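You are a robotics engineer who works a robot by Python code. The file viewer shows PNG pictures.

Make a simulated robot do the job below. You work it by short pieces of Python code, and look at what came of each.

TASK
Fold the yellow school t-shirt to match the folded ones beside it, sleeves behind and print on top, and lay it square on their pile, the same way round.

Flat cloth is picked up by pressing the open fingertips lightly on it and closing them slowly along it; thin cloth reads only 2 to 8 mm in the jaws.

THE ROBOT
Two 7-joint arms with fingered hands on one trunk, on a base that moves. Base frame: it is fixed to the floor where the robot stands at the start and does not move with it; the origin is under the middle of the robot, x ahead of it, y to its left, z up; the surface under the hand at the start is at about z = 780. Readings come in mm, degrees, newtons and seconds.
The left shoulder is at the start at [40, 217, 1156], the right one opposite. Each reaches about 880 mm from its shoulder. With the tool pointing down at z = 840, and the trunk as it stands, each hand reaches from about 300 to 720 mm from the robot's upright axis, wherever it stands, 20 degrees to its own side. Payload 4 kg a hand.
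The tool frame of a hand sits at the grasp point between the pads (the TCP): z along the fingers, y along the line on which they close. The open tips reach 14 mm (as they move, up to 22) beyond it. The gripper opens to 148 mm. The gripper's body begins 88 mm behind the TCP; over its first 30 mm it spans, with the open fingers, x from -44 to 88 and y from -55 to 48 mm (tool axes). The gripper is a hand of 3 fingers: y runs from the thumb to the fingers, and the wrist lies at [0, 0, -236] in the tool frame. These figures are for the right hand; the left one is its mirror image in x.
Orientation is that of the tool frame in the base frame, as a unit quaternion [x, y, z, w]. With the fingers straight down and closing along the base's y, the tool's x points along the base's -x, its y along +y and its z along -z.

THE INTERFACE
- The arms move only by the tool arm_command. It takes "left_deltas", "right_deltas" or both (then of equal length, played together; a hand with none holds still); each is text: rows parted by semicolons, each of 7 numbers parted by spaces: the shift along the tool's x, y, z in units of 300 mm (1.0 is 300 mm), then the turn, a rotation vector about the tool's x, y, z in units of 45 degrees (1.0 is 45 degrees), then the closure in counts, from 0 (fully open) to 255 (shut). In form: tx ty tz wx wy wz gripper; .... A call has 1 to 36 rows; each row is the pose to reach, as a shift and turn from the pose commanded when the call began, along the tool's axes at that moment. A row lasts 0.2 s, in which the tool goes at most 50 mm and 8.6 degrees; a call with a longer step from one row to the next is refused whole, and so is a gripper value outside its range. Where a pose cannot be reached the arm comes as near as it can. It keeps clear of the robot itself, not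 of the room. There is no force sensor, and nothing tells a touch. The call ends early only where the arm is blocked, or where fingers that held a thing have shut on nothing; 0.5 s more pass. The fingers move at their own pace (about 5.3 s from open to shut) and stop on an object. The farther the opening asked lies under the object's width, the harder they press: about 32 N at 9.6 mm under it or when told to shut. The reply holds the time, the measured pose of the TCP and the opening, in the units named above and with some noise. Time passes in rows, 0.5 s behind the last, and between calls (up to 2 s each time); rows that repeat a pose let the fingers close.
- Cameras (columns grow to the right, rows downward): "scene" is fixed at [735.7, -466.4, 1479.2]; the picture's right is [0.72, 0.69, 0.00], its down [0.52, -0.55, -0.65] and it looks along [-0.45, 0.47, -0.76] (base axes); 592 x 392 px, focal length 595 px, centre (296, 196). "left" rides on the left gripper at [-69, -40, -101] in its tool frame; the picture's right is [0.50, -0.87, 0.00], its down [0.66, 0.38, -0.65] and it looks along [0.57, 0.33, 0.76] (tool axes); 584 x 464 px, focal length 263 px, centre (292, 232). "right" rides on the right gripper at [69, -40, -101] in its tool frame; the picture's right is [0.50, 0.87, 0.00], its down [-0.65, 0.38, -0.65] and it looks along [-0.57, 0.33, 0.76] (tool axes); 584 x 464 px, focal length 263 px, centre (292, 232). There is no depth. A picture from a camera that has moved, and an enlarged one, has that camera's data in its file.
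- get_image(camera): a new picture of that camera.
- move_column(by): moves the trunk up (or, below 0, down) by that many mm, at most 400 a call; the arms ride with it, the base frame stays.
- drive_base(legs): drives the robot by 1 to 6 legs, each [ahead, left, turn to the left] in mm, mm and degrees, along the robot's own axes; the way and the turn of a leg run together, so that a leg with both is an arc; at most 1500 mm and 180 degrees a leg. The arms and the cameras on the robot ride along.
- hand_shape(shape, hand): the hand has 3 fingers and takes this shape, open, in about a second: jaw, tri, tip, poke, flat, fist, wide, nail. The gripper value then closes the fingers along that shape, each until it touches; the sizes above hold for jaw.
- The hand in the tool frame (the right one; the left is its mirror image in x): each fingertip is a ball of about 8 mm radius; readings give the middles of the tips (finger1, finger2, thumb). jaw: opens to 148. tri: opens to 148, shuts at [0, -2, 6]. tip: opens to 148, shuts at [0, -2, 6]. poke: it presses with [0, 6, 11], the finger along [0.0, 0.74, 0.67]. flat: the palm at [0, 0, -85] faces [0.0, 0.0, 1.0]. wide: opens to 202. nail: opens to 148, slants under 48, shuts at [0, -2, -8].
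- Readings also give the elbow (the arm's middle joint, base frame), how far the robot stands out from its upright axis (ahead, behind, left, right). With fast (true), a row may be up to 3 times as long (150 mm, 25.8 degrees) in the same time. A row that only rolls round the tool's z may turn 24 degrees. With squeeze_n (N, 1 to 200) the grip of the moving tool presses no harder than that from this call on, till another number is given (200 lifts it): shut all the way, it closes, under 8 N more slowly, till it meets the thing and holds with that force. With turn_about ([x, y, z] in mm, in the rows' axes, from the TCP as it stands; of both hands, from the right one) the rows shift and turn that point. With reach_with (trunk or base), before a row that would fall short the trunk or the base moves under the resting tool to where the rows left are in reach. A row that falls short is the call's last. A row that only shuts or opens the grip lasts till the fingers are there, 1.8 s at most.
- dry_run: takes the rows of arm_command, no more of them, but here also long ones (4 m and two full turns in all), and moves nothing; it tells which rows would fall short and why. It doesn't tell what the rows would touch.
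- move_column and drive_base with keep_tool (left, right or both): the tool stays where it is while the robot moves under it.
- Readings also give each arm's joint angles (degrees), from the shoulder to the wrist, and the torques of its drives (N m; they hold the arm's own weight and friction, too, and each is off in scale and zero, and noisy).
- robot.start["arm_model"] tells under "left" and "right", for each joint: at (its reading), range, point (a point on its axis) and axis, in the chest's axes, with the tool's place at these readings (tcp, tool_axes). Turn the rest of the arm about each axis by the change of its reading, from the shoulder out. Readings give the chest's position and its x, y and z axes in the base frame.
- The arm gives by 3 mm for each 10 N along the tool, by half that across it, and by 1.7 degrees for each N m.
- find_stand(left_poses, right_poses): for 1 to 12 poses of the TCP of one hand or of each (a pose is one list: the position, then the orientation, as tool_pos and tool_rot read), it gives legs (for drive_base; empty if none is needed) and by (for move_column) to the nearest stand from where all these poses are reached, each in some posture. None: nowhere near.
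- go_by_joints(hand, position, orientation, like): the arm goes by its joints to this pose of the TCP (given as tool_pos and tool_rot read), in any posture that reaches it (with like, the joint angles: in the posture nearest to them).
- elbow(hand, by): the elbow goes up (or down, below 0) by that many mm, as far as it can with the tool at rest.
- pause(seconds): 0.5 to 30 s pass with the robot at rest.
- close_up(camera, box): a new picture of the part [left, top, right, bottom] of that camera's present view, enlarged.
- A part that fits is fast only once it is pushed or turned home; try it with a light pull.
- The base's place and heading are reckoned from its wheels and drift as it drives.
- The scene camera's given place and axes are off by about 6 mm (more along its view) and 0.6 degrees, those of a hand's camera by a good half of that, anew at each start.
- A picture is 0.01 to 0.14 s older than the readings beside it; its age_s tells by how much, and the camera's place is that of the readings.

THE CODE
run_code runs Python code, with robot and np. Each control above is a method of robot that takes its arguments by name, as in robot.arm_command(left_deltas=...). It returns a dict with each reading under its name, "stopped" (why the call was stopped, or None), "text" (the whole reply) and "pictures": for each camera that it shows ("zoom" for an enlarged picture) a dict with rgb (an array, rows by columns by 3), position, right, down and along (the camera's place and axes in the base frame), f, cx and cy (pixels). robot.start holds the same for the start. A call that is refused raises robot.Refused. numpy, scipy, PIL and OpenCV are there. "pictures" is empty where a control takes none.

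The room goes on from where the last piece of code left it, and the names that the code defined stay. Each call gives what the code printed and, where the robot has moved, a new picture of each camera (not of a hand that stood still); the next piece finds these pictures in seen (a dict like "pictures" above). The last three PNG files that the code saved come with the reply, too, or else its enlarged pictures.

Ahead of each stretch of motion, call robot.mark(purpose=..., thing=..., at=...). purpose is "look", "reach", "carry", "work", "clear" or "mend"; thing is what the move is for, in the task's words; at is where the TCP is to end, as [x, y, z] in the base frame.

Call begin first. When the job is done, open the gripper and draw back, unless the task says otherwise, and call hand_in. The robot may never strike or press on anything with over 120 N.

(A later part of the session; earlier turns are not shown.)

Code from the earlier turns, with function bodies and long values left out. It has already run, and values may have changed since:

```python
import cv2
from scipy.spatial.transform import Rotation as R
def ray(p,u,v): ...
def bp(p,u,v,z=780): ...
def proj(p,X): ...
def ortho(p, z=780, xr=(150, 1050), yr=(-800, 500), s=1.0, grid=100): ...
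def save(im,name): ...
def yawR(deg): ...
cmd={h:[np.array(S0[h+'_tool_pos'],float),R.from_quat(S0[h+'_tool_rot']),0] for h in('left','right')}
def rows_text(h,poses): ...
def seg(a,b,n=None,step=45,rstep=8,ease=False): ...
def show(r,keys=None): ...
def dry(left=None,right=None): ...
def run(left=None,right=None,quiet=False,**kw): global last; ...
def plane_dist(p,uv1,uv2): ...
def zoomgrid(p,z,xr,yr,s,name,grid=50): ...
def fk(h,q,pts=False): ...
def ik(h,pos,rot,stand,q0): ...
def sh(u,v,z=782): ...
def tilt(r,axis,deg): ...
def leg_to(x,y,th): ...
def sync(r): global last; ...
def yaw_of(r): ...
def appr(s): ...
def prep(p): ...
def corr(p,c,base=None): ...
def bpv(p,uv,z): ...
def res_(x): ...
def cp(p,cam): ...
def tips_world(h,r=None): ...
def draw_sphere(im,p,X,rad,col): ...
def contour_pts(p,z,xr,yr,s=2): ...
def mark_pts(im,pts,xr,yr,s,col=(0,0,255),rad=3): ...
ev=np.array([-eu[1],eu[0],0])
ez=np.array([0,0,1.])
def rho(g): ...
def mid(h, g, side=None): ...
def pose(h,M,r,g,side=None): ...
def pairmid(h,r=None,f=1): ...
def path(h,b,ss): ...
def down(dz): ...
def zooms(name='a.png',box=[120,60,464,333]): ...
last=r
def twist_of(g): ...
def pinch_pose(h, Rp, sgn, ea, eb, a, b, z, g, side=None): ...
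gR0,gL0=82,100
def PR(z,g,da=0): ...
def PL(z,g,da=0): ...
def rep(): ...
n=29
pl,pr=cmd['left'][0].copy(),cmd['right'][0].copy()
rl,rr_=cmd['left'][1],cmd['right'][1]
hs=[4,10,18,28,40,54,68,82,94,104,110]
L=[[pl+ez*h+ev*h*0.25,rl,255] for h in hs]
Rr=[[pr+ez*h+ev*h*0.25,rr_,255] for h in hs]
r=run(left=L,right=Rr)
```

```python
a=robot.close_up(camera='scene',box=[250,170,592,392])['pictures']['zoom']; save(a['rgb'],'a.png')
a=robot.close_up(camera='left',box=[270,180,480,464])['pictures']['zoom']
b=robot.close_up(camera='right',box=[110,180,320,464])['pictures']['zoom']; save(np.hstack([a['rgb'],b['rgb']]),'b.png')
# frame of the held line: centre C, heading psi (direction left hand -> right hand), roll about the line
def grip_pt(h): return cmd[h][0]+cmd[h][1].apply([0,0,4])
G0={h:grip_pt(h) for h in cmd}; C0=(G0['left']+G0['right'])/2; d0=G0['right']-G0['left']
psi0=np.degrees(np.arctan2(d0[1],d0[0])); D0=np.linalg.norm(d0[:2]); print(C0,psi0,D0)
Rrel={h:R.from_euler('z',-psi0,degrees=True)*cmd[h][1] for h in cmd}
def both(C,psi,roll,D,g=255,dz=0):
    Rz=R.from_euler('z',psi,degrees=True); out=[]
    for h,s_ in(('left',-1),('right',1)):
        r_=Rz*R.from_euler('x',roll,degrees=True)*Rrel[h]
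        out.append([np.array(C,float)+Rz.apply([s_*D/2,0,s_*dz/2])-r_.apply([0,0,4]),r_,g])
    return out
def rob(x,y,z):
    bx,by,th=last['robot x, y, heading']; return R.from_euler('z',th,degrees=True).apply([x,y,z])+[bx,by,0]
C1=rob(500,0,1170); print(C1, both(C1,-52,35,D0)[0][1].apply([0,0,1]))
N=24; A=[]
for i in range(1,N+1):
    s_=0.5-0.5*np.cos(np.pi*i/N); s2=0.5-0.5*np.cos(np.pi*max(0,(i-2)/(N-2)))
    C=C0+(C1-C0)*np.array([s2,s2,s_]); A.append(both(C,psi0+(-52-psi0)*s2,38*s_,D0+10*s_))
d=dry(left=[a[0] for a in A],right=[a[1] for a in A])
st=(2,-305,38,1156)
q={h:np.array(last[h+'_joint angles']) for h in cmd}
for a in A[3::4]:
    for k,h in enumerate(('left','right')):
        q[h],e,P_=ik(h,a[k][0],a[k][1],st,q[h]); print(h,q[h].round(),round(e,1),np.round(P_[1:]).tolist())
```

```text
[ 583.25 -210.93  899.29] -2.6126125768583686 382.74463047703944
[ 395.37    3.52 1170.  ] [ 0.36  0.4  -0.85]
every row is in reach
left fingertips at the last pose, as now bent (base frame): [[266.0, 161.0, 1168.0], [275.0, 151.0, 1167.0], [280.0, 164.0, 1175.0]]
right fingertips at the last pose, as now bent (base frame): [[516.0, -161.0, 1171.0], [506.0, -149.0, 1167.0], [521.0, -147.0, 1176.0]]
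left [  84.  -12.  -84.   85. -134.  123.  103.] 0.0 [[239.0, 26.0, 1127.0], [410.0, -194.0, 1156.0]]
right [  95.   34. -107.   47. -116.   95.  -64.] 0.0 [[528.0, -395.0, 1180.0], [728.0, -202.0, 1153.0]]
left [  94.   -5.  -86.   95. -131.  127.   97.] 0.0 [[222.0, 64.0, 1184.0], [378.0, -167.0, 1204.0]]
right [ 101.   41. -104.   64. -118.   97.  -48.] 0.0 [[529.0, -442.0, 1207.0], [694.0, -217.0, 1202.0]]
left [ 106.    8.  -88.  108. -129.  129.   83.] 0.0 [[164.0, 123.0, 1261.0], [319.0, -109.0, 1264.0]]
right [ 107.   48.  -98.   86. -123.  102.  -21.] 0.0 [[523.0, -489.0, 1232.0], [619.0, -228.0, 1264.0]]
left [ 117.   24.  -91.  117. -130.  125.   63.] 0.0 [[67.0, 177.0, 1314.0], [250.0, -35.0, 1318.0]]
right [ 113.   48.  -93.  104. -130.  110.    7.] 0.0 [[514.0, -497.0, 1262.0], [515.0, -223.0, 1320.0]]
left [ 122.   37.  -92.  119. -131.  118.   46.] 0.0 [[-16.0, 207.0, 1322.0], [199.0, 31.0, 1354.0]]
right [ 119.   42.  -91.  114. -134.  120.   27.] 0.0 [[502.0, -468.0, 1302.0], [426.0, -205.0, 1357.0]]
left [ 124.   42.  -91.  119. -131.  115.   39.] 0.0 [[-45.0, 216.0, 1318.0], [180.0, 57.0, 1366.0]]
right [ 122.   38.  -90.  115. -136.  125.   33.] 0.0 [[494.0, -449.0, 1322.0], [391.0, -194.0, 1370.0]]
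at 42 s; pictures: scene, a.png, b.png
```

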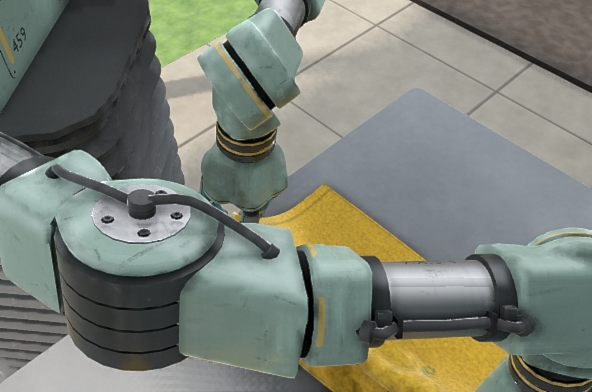

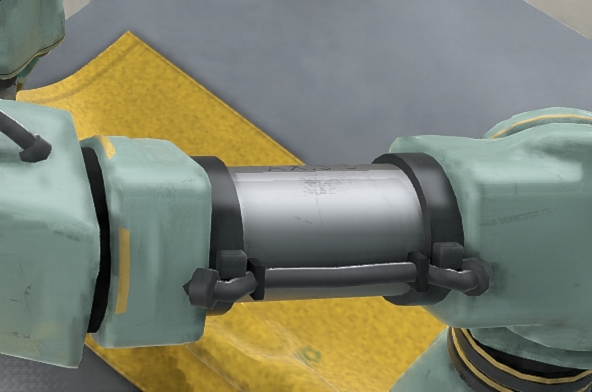

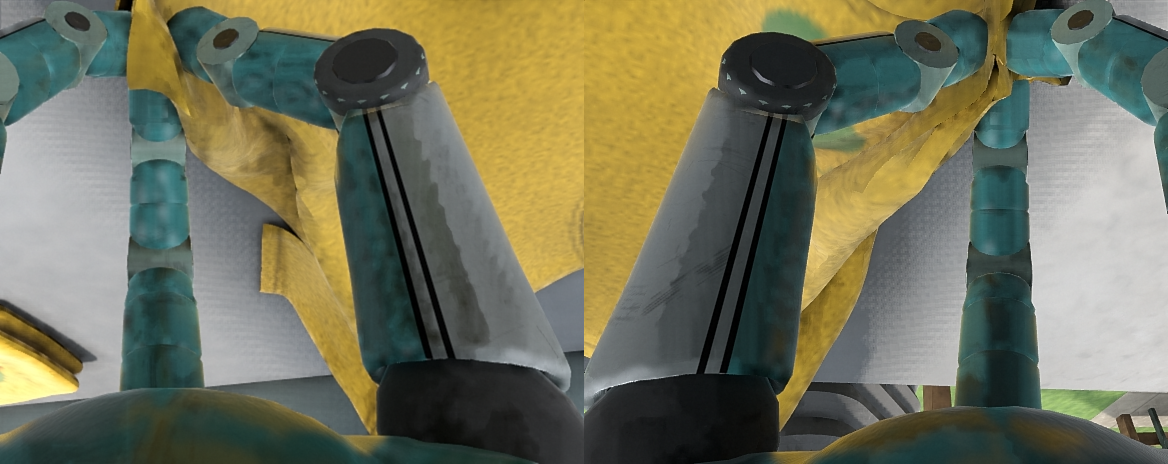

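```python
robot.mark(purpose='work',thing='yellow t-shirt',at=A[-1][1][0].round().tolist())
r=run(left=[a[0] for a in A],right=[a[1] for a in A]); show(r,['tips','torq','elbow','stands']); rep()
```

```text
time_s 48.1
left_tool_pos [272.2, 157.2, 1172.2]
left_tool_rot [0.865, -0.401, 0.095, -0.287]
left_gripper_width 13.7
left_joint angles [124.6, 42.1, -91.4, 119.6, -130.2, 114.6, 40.0]
right_tool_pos [512.8, -152.9, 1174.1]
right_tool_rot [0.849, -0.441, 0.199, -0.21]
right_gripper_width 16.7
right_joint angles [124.7, 38.5, -91.4, 116.8, -133.5, 123.6, 35.2]
chest position [6.0, -300.5, 1155.8]
left_fingertips [[-6.6, 3.7, 2.8], [7.2, 3.9, 2.0], [0.2, -9.8, 3.8]]
left_joint torques [19.01, -3.11, 3.62, -1.5, -0.57, -0.45, 0.18]
left_elbow [-49.0, 215.0, 1321.0]
right_fingertips [[9.6, 2.2, 1.7], [-5.7, 7.0, 1.6], [-0.2, -11.1, 3.3]]
right_joint torques [13.57, -1.06, 5.39, -3.06, -0.61, -0.33, -0.02]
right_elbow [491.0, -454.0, 1329.0]
stands out [530.0, 280.0, 500.0, 480.0]
left cmd [ 272.89  156.57 1173.27] meas [272.2, 157.2, 1172.2] 
 [[ 266.58  161.41 1168.23]
 [ 275.25  150.65 1167.86]
 [ 280.09  163.68 1174.69]]
right cmd [ 514.18 -151.94 1173.33] meas [512.8, -152.9, 1174.1] 
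 [[ 517.33 -161.74 1172.98]
 [ 505.95 -151.52 1168.17]
 [ 521.81 -146.34 1177.23]]
at 48 s; pictures: scene, right, left
```

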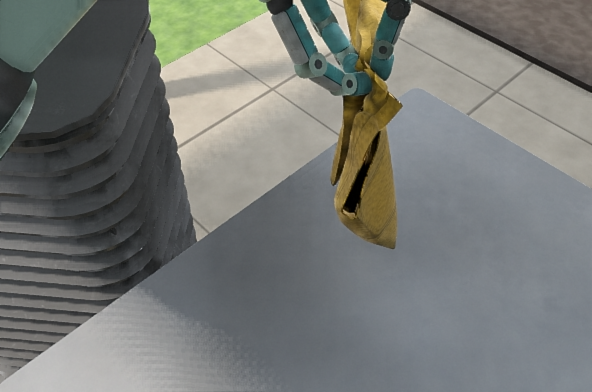

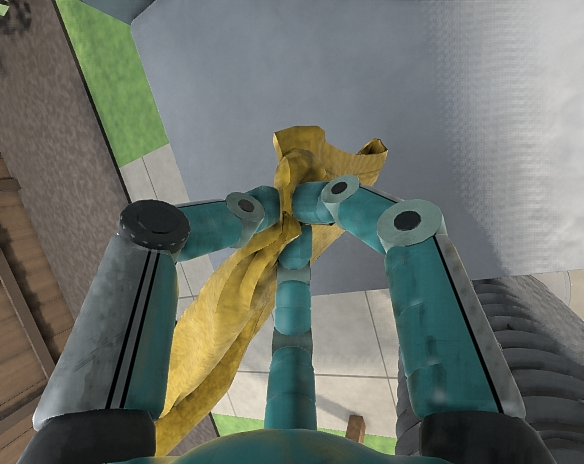

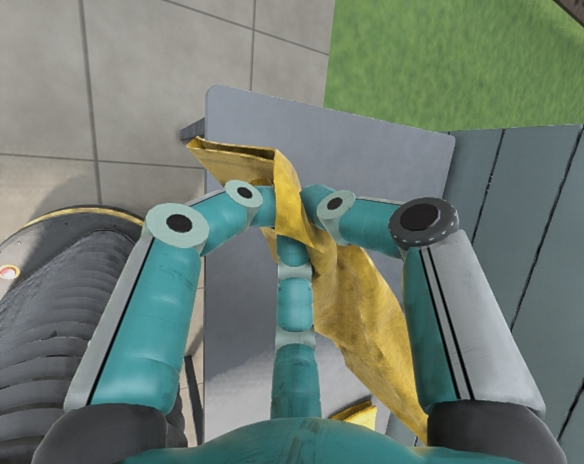

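```python
lg=leg_to(-50,-30,-2); print(lg)
robot.mark(purpose='work',thing='yellow t-shirt',at=[443,-243,1173])
b0=last['robot x, y, heading']
r=robot.drive_base(legs=[lg]); sync(r); show(r,['time','tool','width','robot','torq'])
r=robot.pause(seconds=1.0); sync(r)
P6={k:robot.get_image(camera=k)['pictures'][k] for k in('left','right','scene')}
save(robot.close_up(camera='scene',box=[160,0,592,286])['pictures']['zoom']['rgb'],'a.png')
```

```text
[36.60457962344892, 283.2939211578482, -40.1]
time_s 51.1
left_tool_pos [446.1, 159.5, 1171.9]
left_tool_rot [0.682, -0.666, 0.185, -0.239]
left_gripper_width 13.7
left_joint torques [20.15, -2.4, 3.97, -1.07, -0.62, -0.51, 0.12]
right_tool_pos [439.3, -232.9, 1174.1]
right_tool_rot [-0.654, 0.699, -0.258, 0.132]
right_gripper_width 16.7
right_joint torques [13.96, -1.45, 5.52, -2.45, -0.56, -0.13, 0.02]
robot x, y, heading [-56.2, -30.6, -0.6]
at 53 s; pictures: scene, right, left, a.png
```

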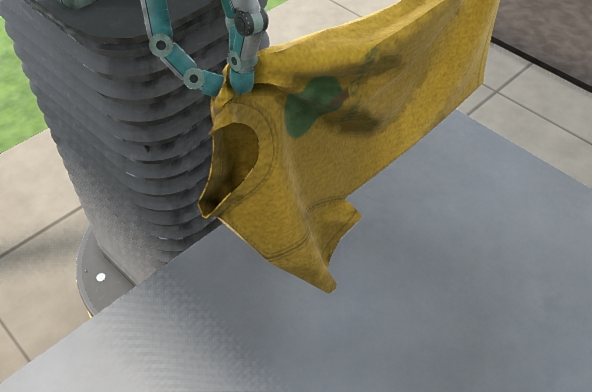

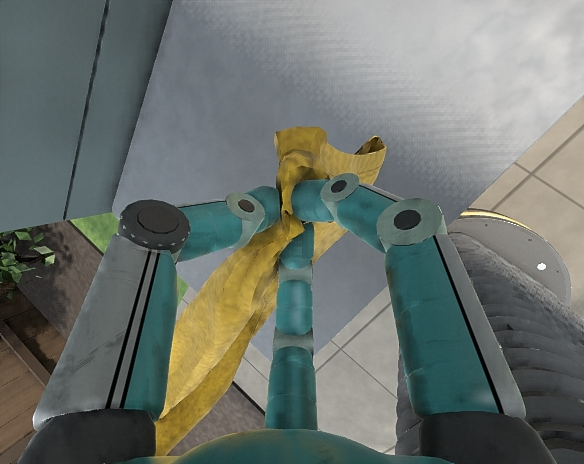

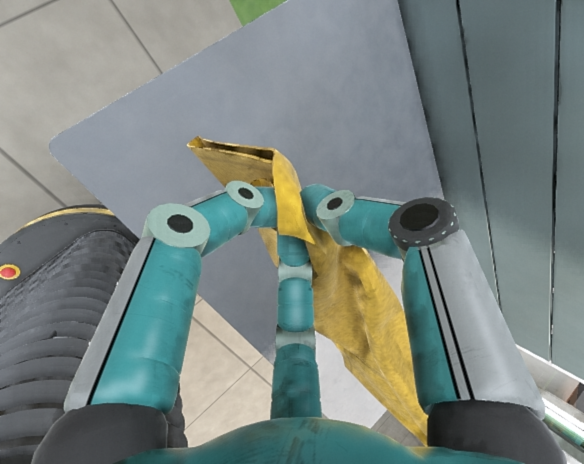

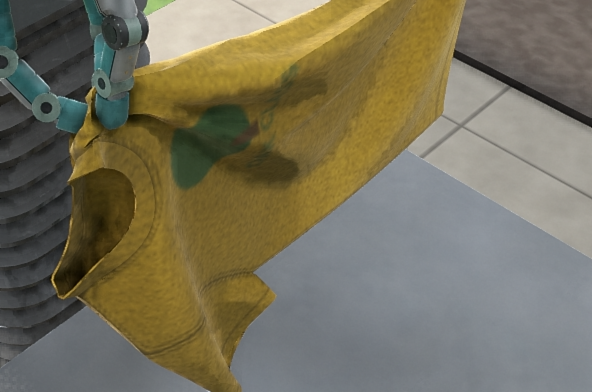

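```python
def vplane(p,A_,B_,lr=(-330,330),zr=(760,1230),s=1.6,grid=50):
    # vertical plane through A_ (left hand) and B_ (right hand); viewed from the far side
    A_=np.array(A_);B_=np.array(B_); c=(A_+B_)/2; e=(A_-B_)*[1,1,0]; e/=np.linalg.norm(e)
    ls=np.arange(lr[0],lr[1],1/s); zs=np.arange(zr[1],zr[0],-1/s); Z,Lg=np.meshgrid(zs,ls,indexing='ij')
    X=np.stack([c[0]+Lg*e[0],c[1]+Lg*e[1],Z],-1); uv,w=proj(p,X); uv[w<=0]=-1
    im=cv2.remap(np.ascontiguousarray(p['rgb']),uv[...,0].astype(np.float32)-.5,uv[...,1].astype(np.float32)-.5,cv2.INTER_CUBIC)
    ov=im.copy()
    for z in range(int(np.ceil(zr[0]/grid)*grid),zr[1],grid):
        cv2.line(ov,(0,int((zr[1]-z)*s)),(im.shape[1],int((zr[1]-z)*s)),(255,0,0),1); cv2.putText(im,str(z),(2,int((zr[1]-z)*s)-2),0,.4,(255,255,255),1)
    for l in range(int(np.ceil(lr[0]/grid)*grid),lr[1],grid):
        cv2.line(ov,(int((l-lr[0])*s),0),(int((l-lr[0])*s),im.shape[0]),(255,0,0),1); cv2.putText(im,str(l),(int((l-lr[0])*s)+2,12),0,.4,(255,255,255),1)
    return cv2.addWeighted(ov,.3,im,.7,0)
print(grip_pt('left'),grip_pt('right'))
sc=cp(P6['scene'],'scene')
im=vplane(sc,grip_pt('left'),grip_pt('right')); save(im,'a.png')
im=sc['rgb'].copy(); im=cv2.resize(im[0:130,130:300],None,fx=5,fy=5,interpolation=cv2.INTER_CUBIC)
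for X in tips_world('right'):
    uv,_=proj(sc,X); cv2.circle(im,(int((uv[0]-130)*5),int(uv[1]*5)),45,(255,255,255),1)
save(im,'b.png')
a=robot.close_up(camera='left',box=[170,110,450,464])['pictures']['zoom']
b=robot.close_up(camera='right',box=[130,110,410,464])['pictures']['zoom']; save(np.hstack([a['rgb'],b['rgb']]),'c.png')
```

```text
[ 448.18  159.02 1168.83] [ 441.29 -234.35 1170.77]
at 53 s; pictures: a.png, b.png, c.png
```

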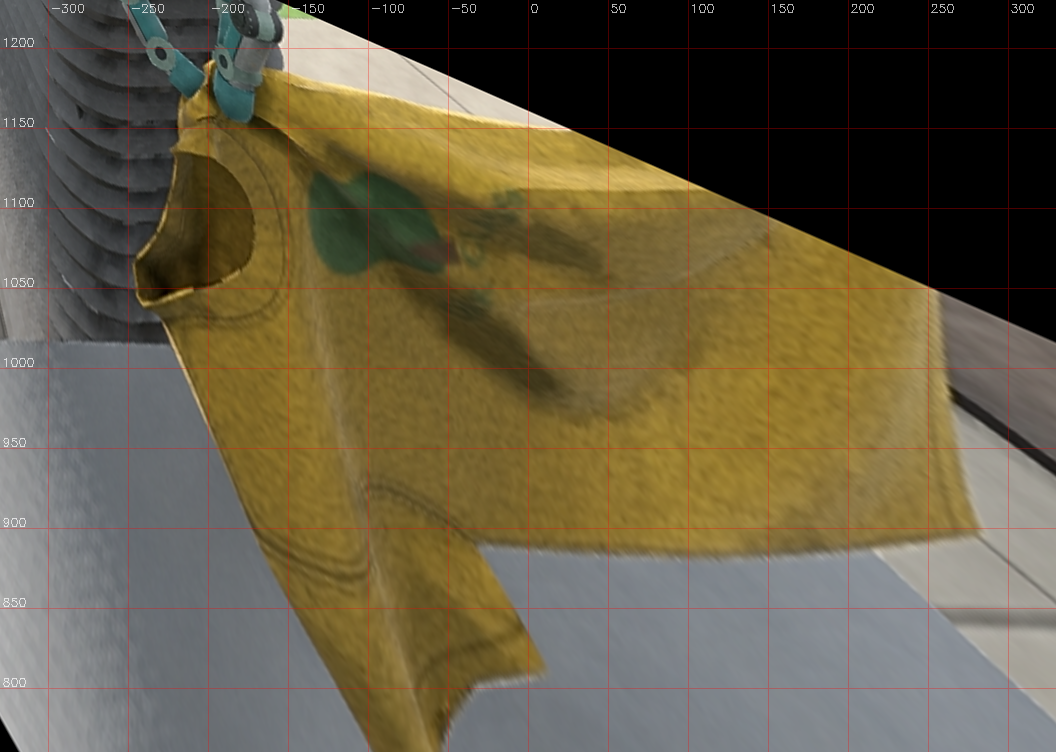

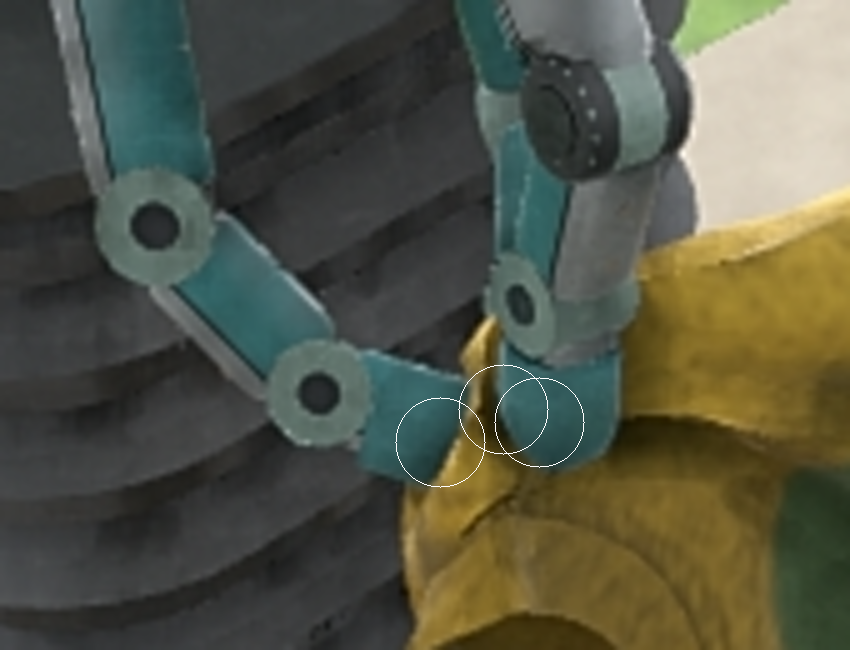

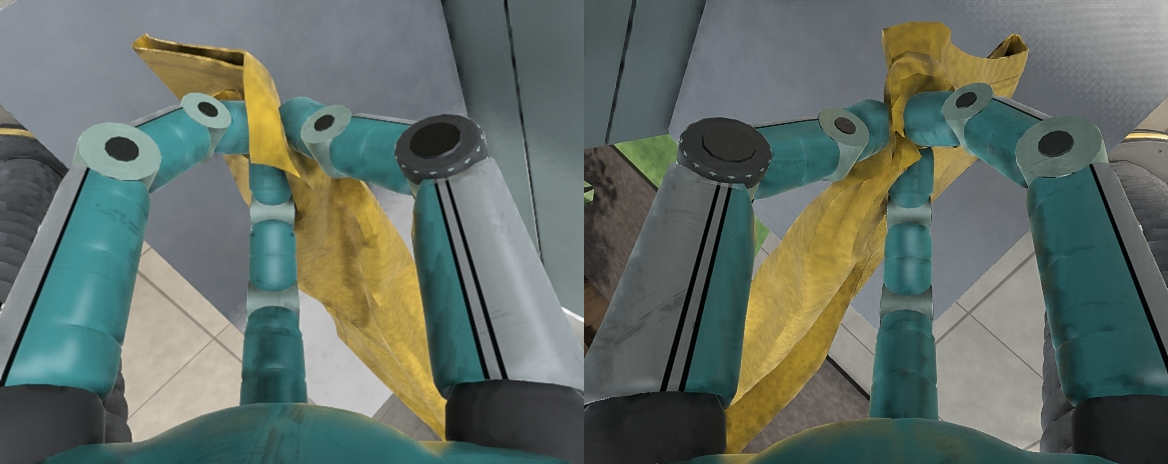

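```python
def tri(pa,ua,pb,ub):
    da=ray(pa,*ua); db=ray(pb,*ub); M=np.array([da,-db]).T
    t=np.linalg.lstsq(M,pb['position']-pa['position'],rcond=None)[0]
    a=pa['position']+t[0]*da; b=pb['position']+t[1]*db; return (a+b)/2,np.linalg.norm(a-b)
print('sleeve tip',tri(sc,(333,292),cp(P6['right'],'right'),(378,139)))
print('hem corner',tri(sc,(483,84),cp(P6['left'],'left'),(193,139)))
G0={h:grip_pt(h) for h in cmd}; C0=(G0['left']+G0['right'])/2; d0=G0['right']-G0['left']
psi0=np.degrees(np.arctan2(d0[1],d0[0])); D0=np.linalg.norm(d0[:2]); print(C0,psi0,D0,d0[2])
Rrel={h:R.from_euler('x',-38,degrees=True)*R.from_euler('z',-psi0,degrees=True)*cmd[h][1] for h in cmd}
C1=np.array([665,C0[1],975]); D1=406
N=20; A=[]
for i in range(1,N+1):
    s_=0.5-0.5*np.cos(np.pi*i/N)
    A.append(both(C0+(C1-C0)*s_,psi0,38,D0+(D1-D0)*min(1,i/5),dz=d0[2]*(1-s_)))
d=dry(left=[a[0] for a in A],right=[a[1] for a in A])
```

```text
sleeve tip (array([ 496.5 , -243.74,  924.67]), np.float64(117.54434525356764))
hem corner (array([465.03, 198.29, 930.69]), np.float64(6.5463886993729625))
[ 444.74  -37.67 1169.8 ] -91.00422663598553 393.4306073764728 1.9409501312388784
every row is in reach
left fingertips at the last pose, as now bent (base frame): [[665.0, 173.0, 974.0], [665.0, 158.0, 973.0], [677.0, 166.0, 981.0]]
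right fingertips at the last pose, as now bent (base frame): [[659.0, -250.0, 975.0], [656.0, -235.0, 971.0], [671.0, -240.0, 981.0]]
at 53 s; pictures: scene
```

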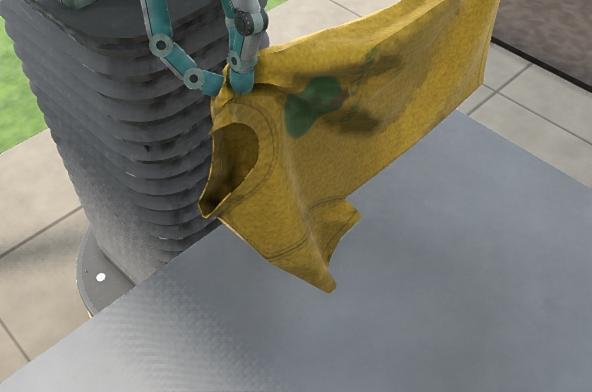

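```python
rc=cp(P6['right'],'right'); lc=cp(P6['left'],'left')
print('collar tip',tri(sc,(205,216),rc,(378,139)))
for z in(810,830,850,870):
    X=bp(sc,333,292,z); print(X,proj(rc,X)[0],proj(lc,X)[0])
for z in(850,870,890):
    X=bp(sc,361,215,z); print('cuff',X,proj(rc,X)[0],proj(lc,X)[0])
for z in(900,915,930):
    X=bp(sc,346,199,z); print('armpit',X,proj(rc,X)[0],proj(lc,X)[0])
```

```text
collar tip (array([ 440.71, -281.63, 1044.87]), np.float64(3.22385103181748))
[ 496.04 -145.79  810.  ] [319.09 198.72] [302.91 264.59]
[ 503.21 -155.41  830.  ] [315.49 193.55] [311.81 268.55]
[ 510.38 -165.04  850.  ] [311.57 187.91] [321.05 272.65]
[ 517.54 -174.66  870.  ] [307.27 181.74] [330.64 276.91]
cuff [458.83 -49.96 850.  ] [302.02 254.67] [275.02 253.8 ]
cuff [467.64 -63.25 870.  ] [297.95 249.85] [286.56 258.9 ]
cuff [476.45 -76.54 890.  ] [293.48 244.56] [298.5  264.18]
armpit [450.74 -76.52 900.  ] [303.4  255.55] [290.87 275.95]
armpit [458.13 -86.66 915.  ] [299.69 251.15] [300.62 280.07]
armpit [465.52 -96.8  930.  ] [295.69 246.4 ] [310.64 284.3 ]
at 53 s; pictures: none, as the robot has not moved
```

```python
from scipy.interpolate import CubicSpline
wp=np.array([[C0[0],C0[2]],[420,1160],[398,1140],[405,1122],[450,1112],[500,1095],[550,1068],[605,1022],[655,975]])
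t=np.r_[0,np.cumsum(np.linalg.norm(np.diff(wp,axis=0),axis=1))]; cs=CubicSpline(t,wp)
T1=t[6]; N=20; A=[]
for i in range(1,N+1):
    s_=i/N; s_=0.5*s_+0.5*(0.5-0.5*np.cos(np.pi*s_)); x_,z_=cs(T1*s_)
    A.append(both([x_,C0[1],z_],psi0,38,D0+(D1-D0)*min(1,i/5),dz=d0[2]*(1-s_)))
d=dry(left=[a[0] for a in A],right=[a[1] for a in A])
if 'every row' in d['text']:
    robot.mark(purpose='work',thing='yellow t-shirt',at=both([655,C0[1],975],psi0,38,D1)[1][0].round().tolist())
    r=run(left=[a[0] for a in A],right=[a[1] for a in A]); show(r,['tips','torq'])
    save(robot.close_up(camera='scene',box=[200,60,592,392])['pictures']['zoom']['rgb'],'a.png')
```

```text
every row is in reach
left fingertips at the last pose, as now bent (base frame): [[550.0, 173.0, 1067.0], [550.0, 158.0, 1066.0], [562.0, 166.0, 1074.0]]
right fingertips at the last pose, as now bent (base frame): [[544.0, -250.0, 1068.0], [541.0, -235.0, 1064.0], [556.0, -240.0, 1074.0]]
time_s 57.6
left_tool_pos [551.6, 164.8, 1071.0]
left_tool_rot [0.682, -0.666, 0.185, -0.239]
left_gripper_width 13.7
left_joint angles [108.4, 39.4, -95.4, 106.7, -140.0, 100.3, 39.5]
right_tool_pos [544.5, -239.4, 1070.7]
right_tool_rot [-0.654, 0.699, -0.258, 0.132]
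right_gripper_width 16.7
right_joint angles [108.8, 35.7, -95.8, 104.0, -142.7, 108.7, 35.8]
chest position [-47.5, -31.0, 1155.8]
left_fingertips [[-6.6, 3.7, 2.8], [8.1, 4.5, 3.2], [0.2, -9.8, 3.8]]
left_joint torques [24.43, -1.78, 4.22, -0.59, -0.65, -0.45, 0.18]
right_fingertips [[9.9, 3.0, 3.1], [-5.2, 6.8, 1.9], [-0.2, -11.1, 3.3]]
right_joint torques [16.74, 0.5, 6.59, -1.82, -0.63, -0.33, -0.04]
at 58 s; pictures: scene, right, left, a.png
```

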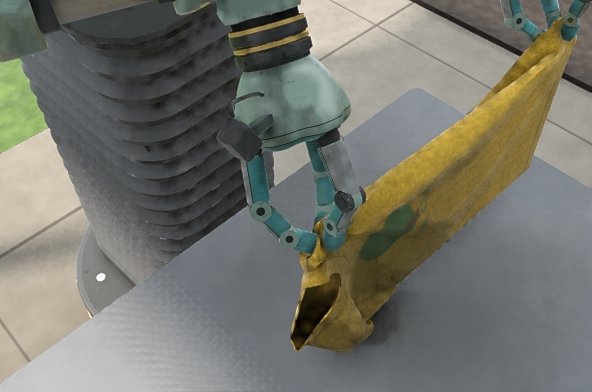

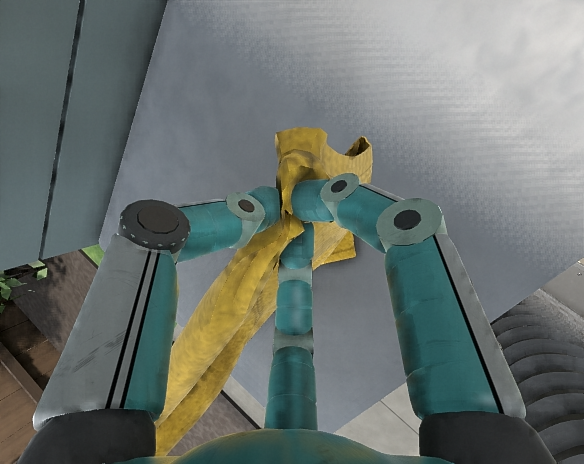

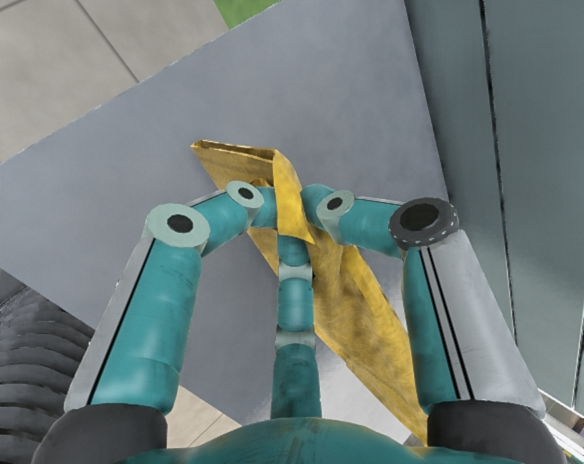

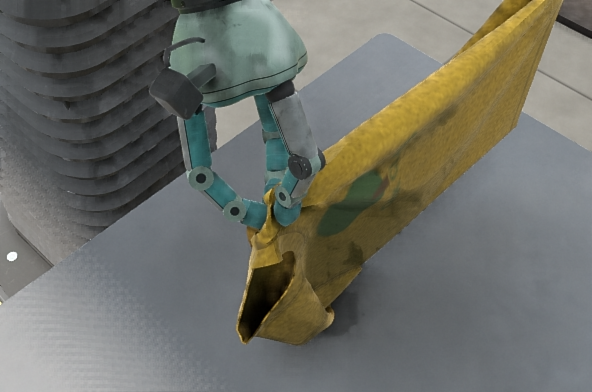

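```python
rc=cp(robot.get_image(camera='right')['pictures']['right'],'right')
print(bp(rc,355,257,786),bp(rc,352,235,786),bp(rc,315,268,786))
save(robot.close_up(camera='right',box=[260,120,420,290])['pictures']['zoom']['rgb'],'a.png')
save(robot.close_up(camera='scene',box=[280,260,440,370])['pictures']['zoom']['rgb'],'b.png')
```

```text
[ 489.09 -131.31  786.  ] [ 513.36 -157.83  786.  ] [529.3  -72.25 786.  ]
at 58 s; pictures: a.png, b.png
```

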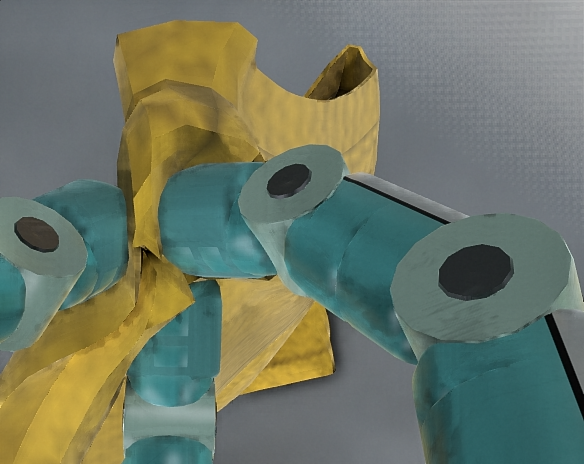

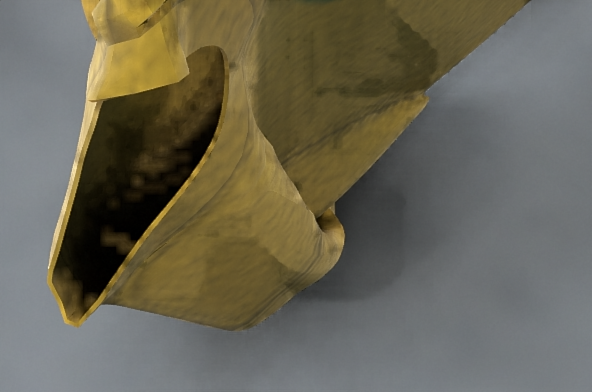

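```python
N=10; A=[]
for i in range(1,N+1):
    s_=0.5-0.5*np.cos(np.pi*i/N)
    A.append(both([550+(668-550)*s_,C0[1],1068+(972-1068)*s_],psi0,38,D1))
r=run(left=[a[0] for a in A],right=[a[1] for a in A]); show(r,['tips','torq'])
P7={k:cp(robot.get_image(camera=k)['pictures'][k],k) for k in('left','right','scene')}
xr,yr=(380,760),(-350,280)
save(np.vstack([ortho(P7[k],787,xr,yr,1.4,50) for k in('left','right')]),'a.png')
save(ortho(P7['scene'],787,xr,yr,1.6,50),'b.png')
```

```text
time_s 60.4
left_tool_pos [669.8, 165.4, 975.1]
left_tool_rot [0.682, -0.666, 0.185, -0.239]
left_gripper_width 13.7
left_joint angles [94.1, 29.4, -94.5, 77.7, -140.9, 82.9, 32.3]
right_tool_pos [663.2, -239.8, 974.3]
right_tool_rot [-0.654, 0.699, -0.257, 0.131]
right_gripper_width 16.7
right_joint angles [94.5, 25.5, -94.9, 74.1, -144.3, 90.9, 29.2]
chest position [-46.4, -31.0, 1155.8]
left_fingertips [[-6.6, 3.7, 2.8], [8.1, 4.5, 3.2], [0.2, -9.8, 3.8]]
left_joint torques [29.1, -0.75, 4.34, 0.05, -0.66, -0.67, 0.1]
right_fingertips [[9.9, 3.0, 3.1], [-5.2, 6.8, 1.9], [-0.2, -11.1, 3.3]]
right_joint torques [19.89, 1.06, 6.3, -1.0, -0.6, -0.37, 0.02]
at 61 s; pictures: scene, right, left, a.png, b.png
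```

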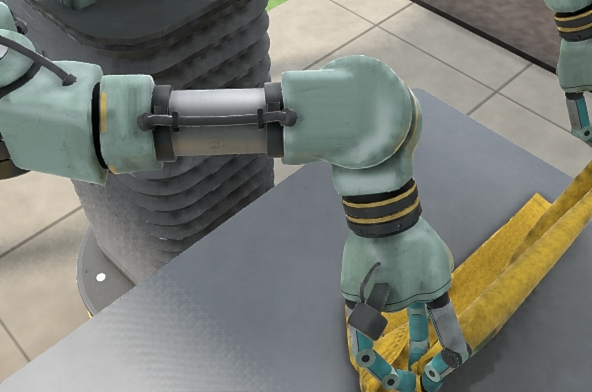

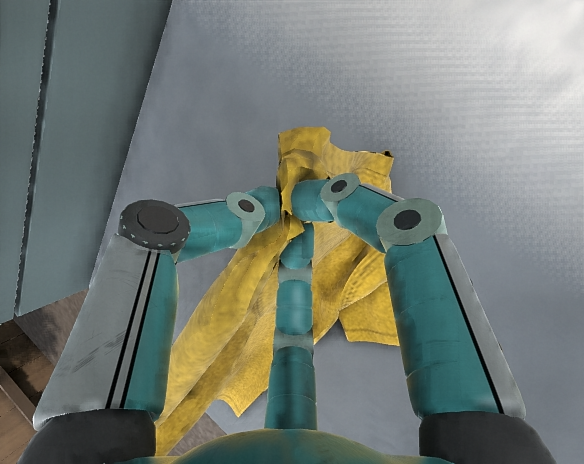

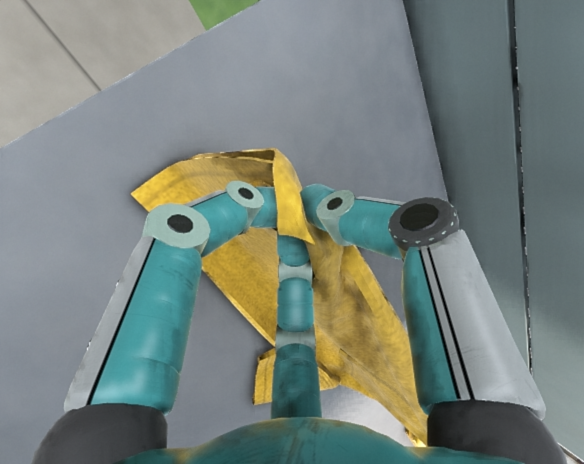

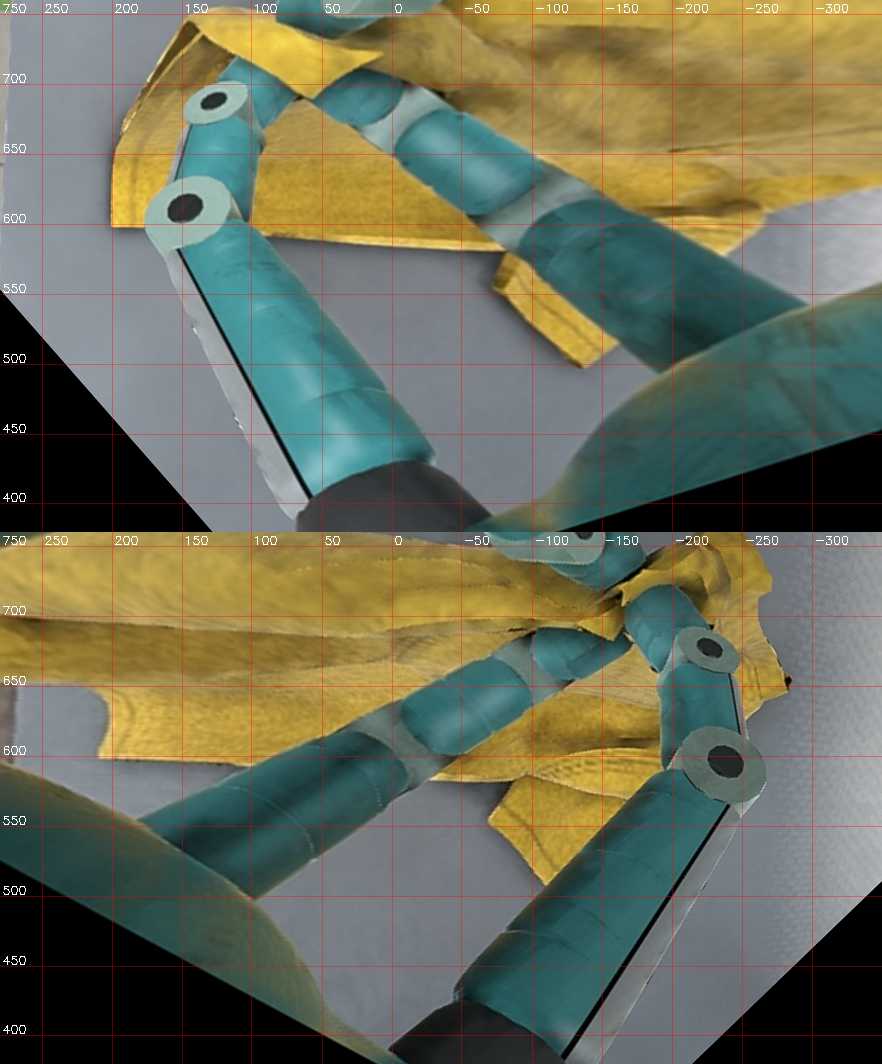

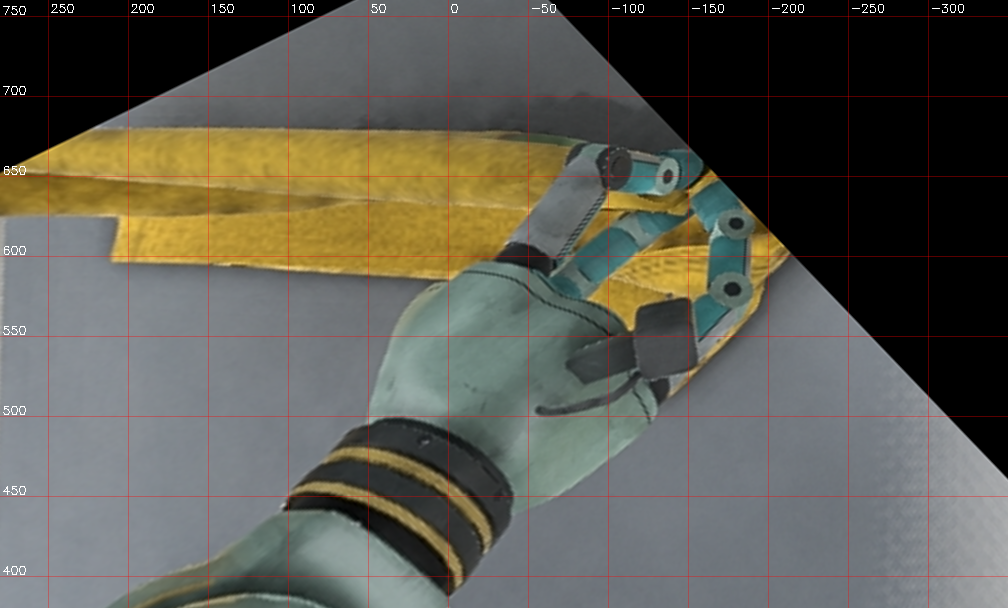

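```python
a=robot.close_up(camera='left',box=[230,290,440,464])['pictures']['zoom']
b=robot.close_up(camera='right',box=[290,190,440,360])['pictures']['zoom']
c=robot.close_up(camera='scene',box=[330,250,520,392])['pictures']['zoom']
ZZ=(cp(a,'left'),cp(b,'right'),cp(c,'scene'))
save(a['rgb'],'a.png'); save(b['rgb'],'b.png'); save(c['rgb'],'c.png')
```

```text
at 61 s; pictures: a.png, b.png, c.png
```

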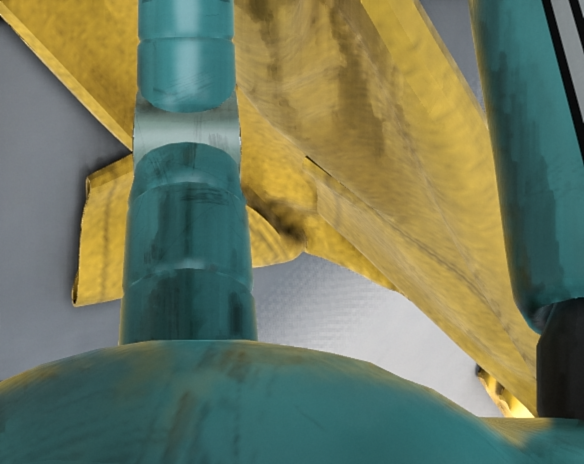

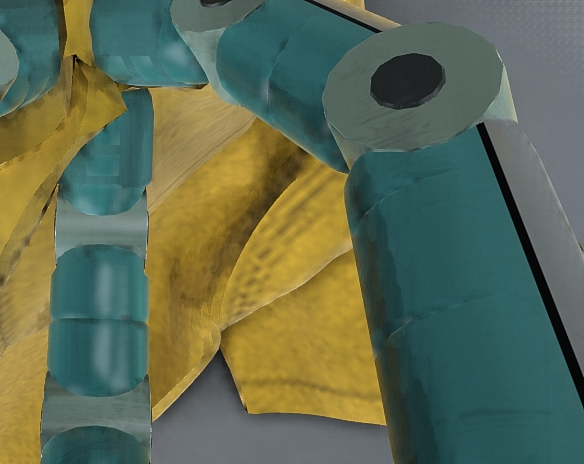

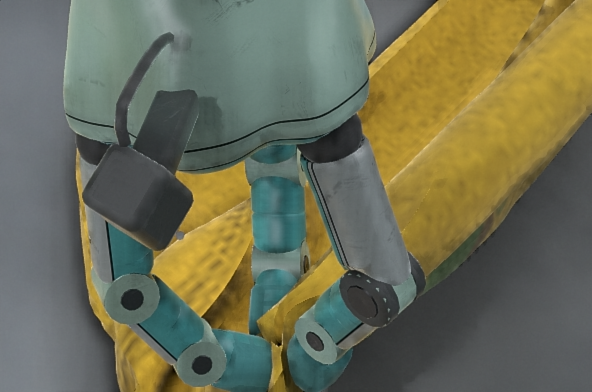

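```python
def at_y(p,uv,y):
    d=ray(p,*uv); return p['position']+d*(y-p['position'][1])/d[1]
for uv in[(393,290),(320,212),(305,157),(303,250),(316,190)]:
    for y in(-70,-120,-170):
        X=at_y(ZZ[0],uv,y); print(uv,X,proj(ZZ[1],X)[0],proj(ZZ[2],X)[0])
print('R');
for uv in[(255,118),(152,208)]:
    for z in(810,840,870,900):
        X=bp(ZZ[1],*uv,z); print(uv,X,proj(ZZ[0],X)[0],proj(ZZ[2],X)[0])
```

```text
(393, 290) [638.15 -70.   942.74] [-72.83 538.32] [462.23  36.79]
(393, 290) [ 637.72 -120.    918.6 ] [ 37.31 393.62] [375.5  149.26]
(393, 290) [ 637.29 -170.    894.46] [146.9  249.67] [287.51 263.36]
(320, 212) [637.1  -70.   900.09] [ -0.91 448.91] [434.33  93.16]
(320, 212) [ 636.49 -120.    868.68] [100.86 315.92] [347.9  208.65]
(320, 212) [ 635.88 -170.    837.27] [197.38 189.79] [261.76 323.75]
(305, 157) [648.56 -70.   876.62] [  6.53 389.66] [444.73 139.32]
(305, 157) [ 649.9  -120.    841.21] [ 99.89 261.4 ] [361.92 259.87]
(305, 157) [ 651.25 -170.    805.81] [186.51 142.39] [279.9  379.27]
(303, 250) [621.47 -70.   905.87] [ 25.16 490.  ] [405.05  63.03]
(303, 250) [ 618.2  -120.    875.44] [134.37 358.15] [314.09 172.96]
(303, 250) [ 614.93 -170.    845.02] [238.85 232.01] [223.53 282.39]
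(316, 190) [642.13 -70.   891.8 ] [ -0.17 425.04] [440.1  111.11]
(316, 190) [ 642.38 -120.    858.98] [ 98.11 293.53] [355.26 228.78]
(316, 190) [ 642.63 -170.    826.15] [190.55 169.84] [270.86 345.81]
R
(255, 118) [ 634.67 -197.51  810.  ] [308.99 201.71] [209.68 394.93]
(255, 118) [ 634.83 -207.11  840.  ] [346.72 243.64] [204.85 383.02]
(255, 118) [ 634.98 -216.7   870.  ] [388.31 289.86] [199.6  370.07]
(255, 118) [ 635.13 -226.29  900.  ] [434.39 341.06] [193.86 355.93]
(152, 208) [ 646.71 -137.35  810.  ] [280.95 140.84] [318.12 314.89]
(152, 208) [ 645.57 -153.43  840.  ] [322.98 189.58] [306.02 308.81]
(152, 208) [ 644.42 -169.52  870.  ] [368.88 242.81] [292.81 302.16]
(152, 208) [ 643.28 -185.6   900.  ] [419.24 301.2 ] [278.3  294.86]
at 61 s; pictures: none, as the robot has not moved
```

```python
wp=np.array([[668,972],[664,952],[648,936],[622,920],[600,888],[580,855],[555,833],[528,817],[505,807]])
t=np.r_[0,np.cumsum(np.linalg.norm(np.diff(wp,axis=0),axis=1))]; cs=CubicSpline(t,wp)
N=24; A=[]
for i in range(1,N+1):
    s_=i/N; s_=0.6*s_+0.4*(0.5-0.5*np.cos(np.pi*s_)); x_,z_=cs(t[-1]*s_)
    A.append(both([x_,C0[1],z_],psi0+(-92.8-psi0)*s_,38,D1))
d=dry(left=[a[0] for a in A],right=[a[1] for a in A])
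if 'every row' in d['text']:
    robot.mark(purpose='work',thing='yellow t-shirt',at=A[-1][1][0].round().tolist())
    r=run(left=[a[0] for a in A],right=[a[1] for a in A]); show(r,['tips','torq']); rep()
    P8={k:cp(robot.get_image(camera=k)['pictures'][k],k) for k in('left','right','scene')}
    save(np.vstack([ortho(P8[k],795,xr,yr,1.4,50) for k in('left','right')]),'a.png')
    save(ortho(P8['scene'],795,xr,yr,1.6,50),'b.png')
```

```text
every row is in reach
left fingertips at the last pose, as now bent (base frame): [[511.0, 173.0, 806.0], [512.0, 158.0, 805.0], [524.0, 165.0, 813.0]]
right fingertips at the last pose, as now bent (base frame): [[492.0, -250.0, 807.0], [490.0, -235.0, 803.0], [505.0, -240.0, 813.0]]
time_s 65.9
left_tool_pos [513.0, 165.1, 810.4]
left_tool_rot [-0.672, 0.676, -0.189, 0.236]
left_gripper_width 13.7
left_joint angles [88.3, 38.0, -117.8, 112.4, -164.3, 77.9, 73.0]
right_tool_pos [493.5, -239.8, 809.2]
right_tool_rot [-0.643, 0.709, -0.26, 0.128]
right_gripper_width 16.7
right_joint angles [87.5, 34.2, -116.2, 112.4, -164.4, 91.2, 70.9]
chest position [-47.6, -30.9, 1155.8]
left_fingertips [[-6.6, 3.7, 2.8], [8.1, 4.5, 3.2], [0.2, -9.8, 3.8]]
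left_joint torques [24.41, -0.43, 3.23, 0.83, -0.43, -0.23, 0.11]
right_fingertips [[9.9, 3.0, 3.1], [-5.2, 6.8, 1.9], [-0.2, -11.1, 3.3]]
right_joint torques [16.72, 1.29, 5.35, 1.08, -0.31, 0.09, 0.02]
left cmd [512.62 164.84 810.27] meas [513.0, 165.1, 810.4] 
 [[511.48 171.95 806.42]
 [511.26 157.33 804.68]
 [523.21 164.89 812.89]]
right cmd [ 493.02 -239.61  810.33] meas [493.5, -239.8, 809.2] 
 [[ 491.17 -250.    806.53]
 [ 489.46 -234.84  803.2 ]
 [ 504.61 -240.7   812.34]]
at 66 s; pictures: scene, right, left, a.png, b.png
```

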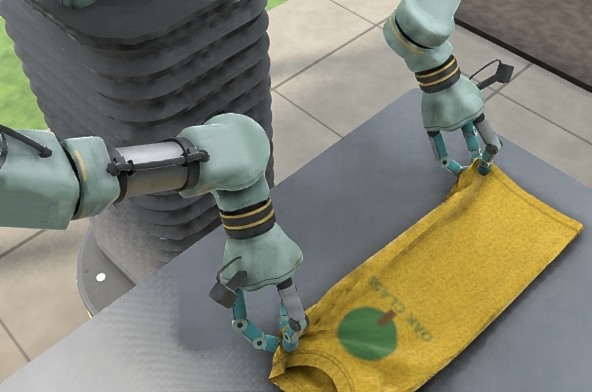

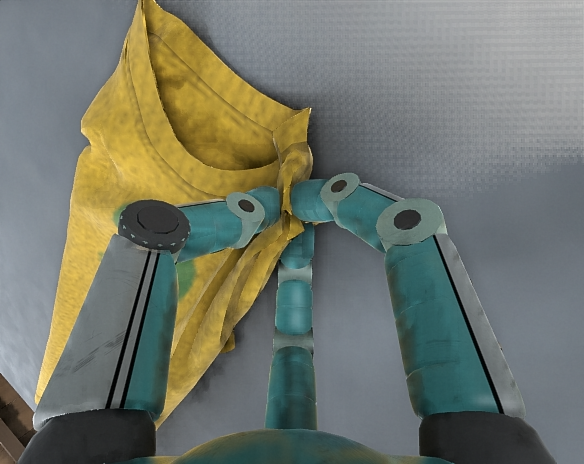

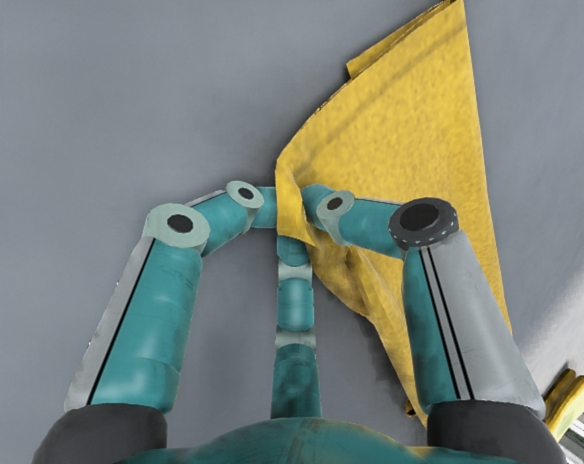

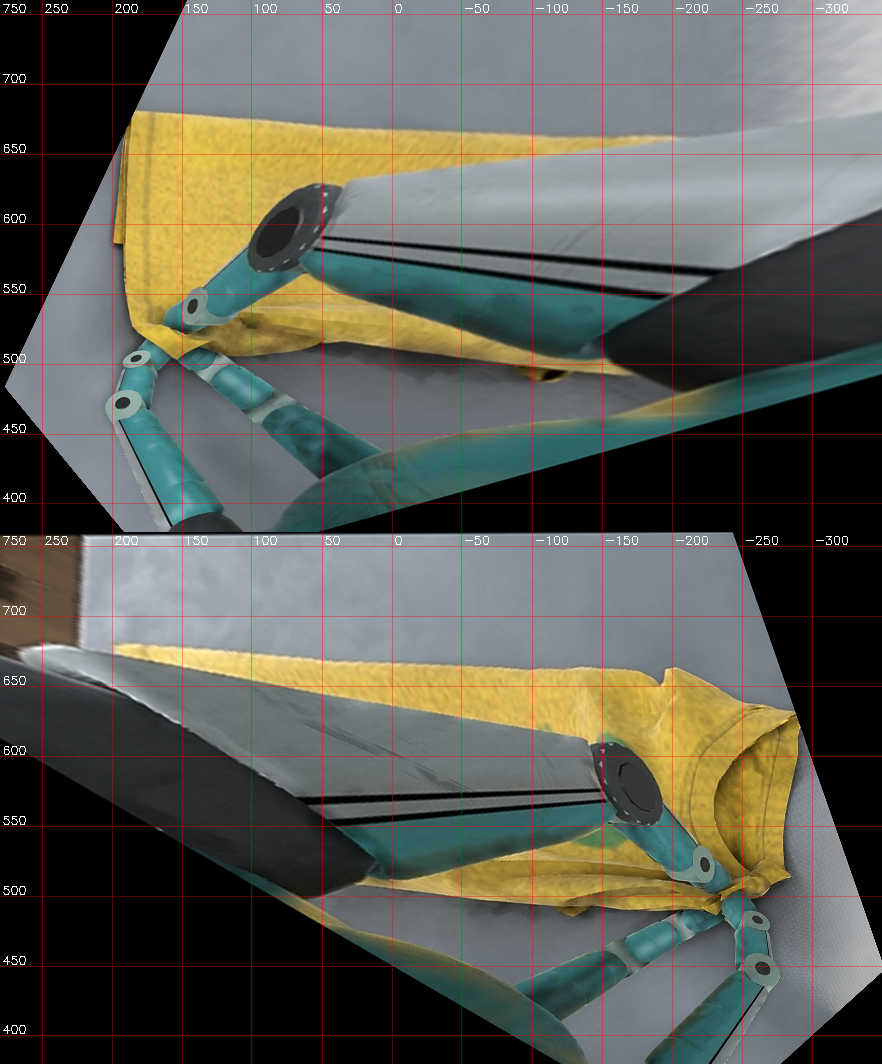

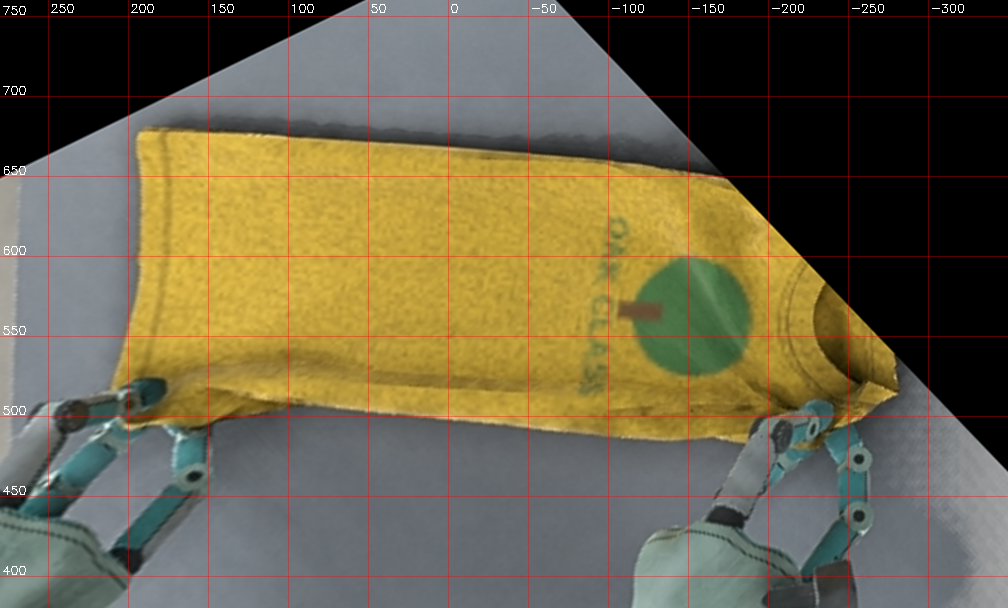

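```python
a=robot.close_up(camera='left',box=[250,130,500,440])['pictures']['zoom']
b=robot.close_up(camera='right',box=[20,0,340,440])['pictures']['zoom']
c=robot.close_up(camera='scene',box=[260,140,592,392])['pictures']['zoom']
d=robot.close_up(camera='scene',box=[255,270,435,392])['pictures']['zoom']
e=robot.close_up(camera='scene',box=[400,130,580,250])['pictures']['zoom']
save(np.hstack([a['rgb'],b['rgb']]),'a.png'); save(cv2.resize(c['rgb'],None,fx=1.6,fy=1.6,interpolation=cv2.INTER_CUBIC),'b.png'); save(np.hstack([d['rgb'],e['rgb']]),'c.png')
```

```text
at 66 s; pictures: a.png, b.png, c.png
```

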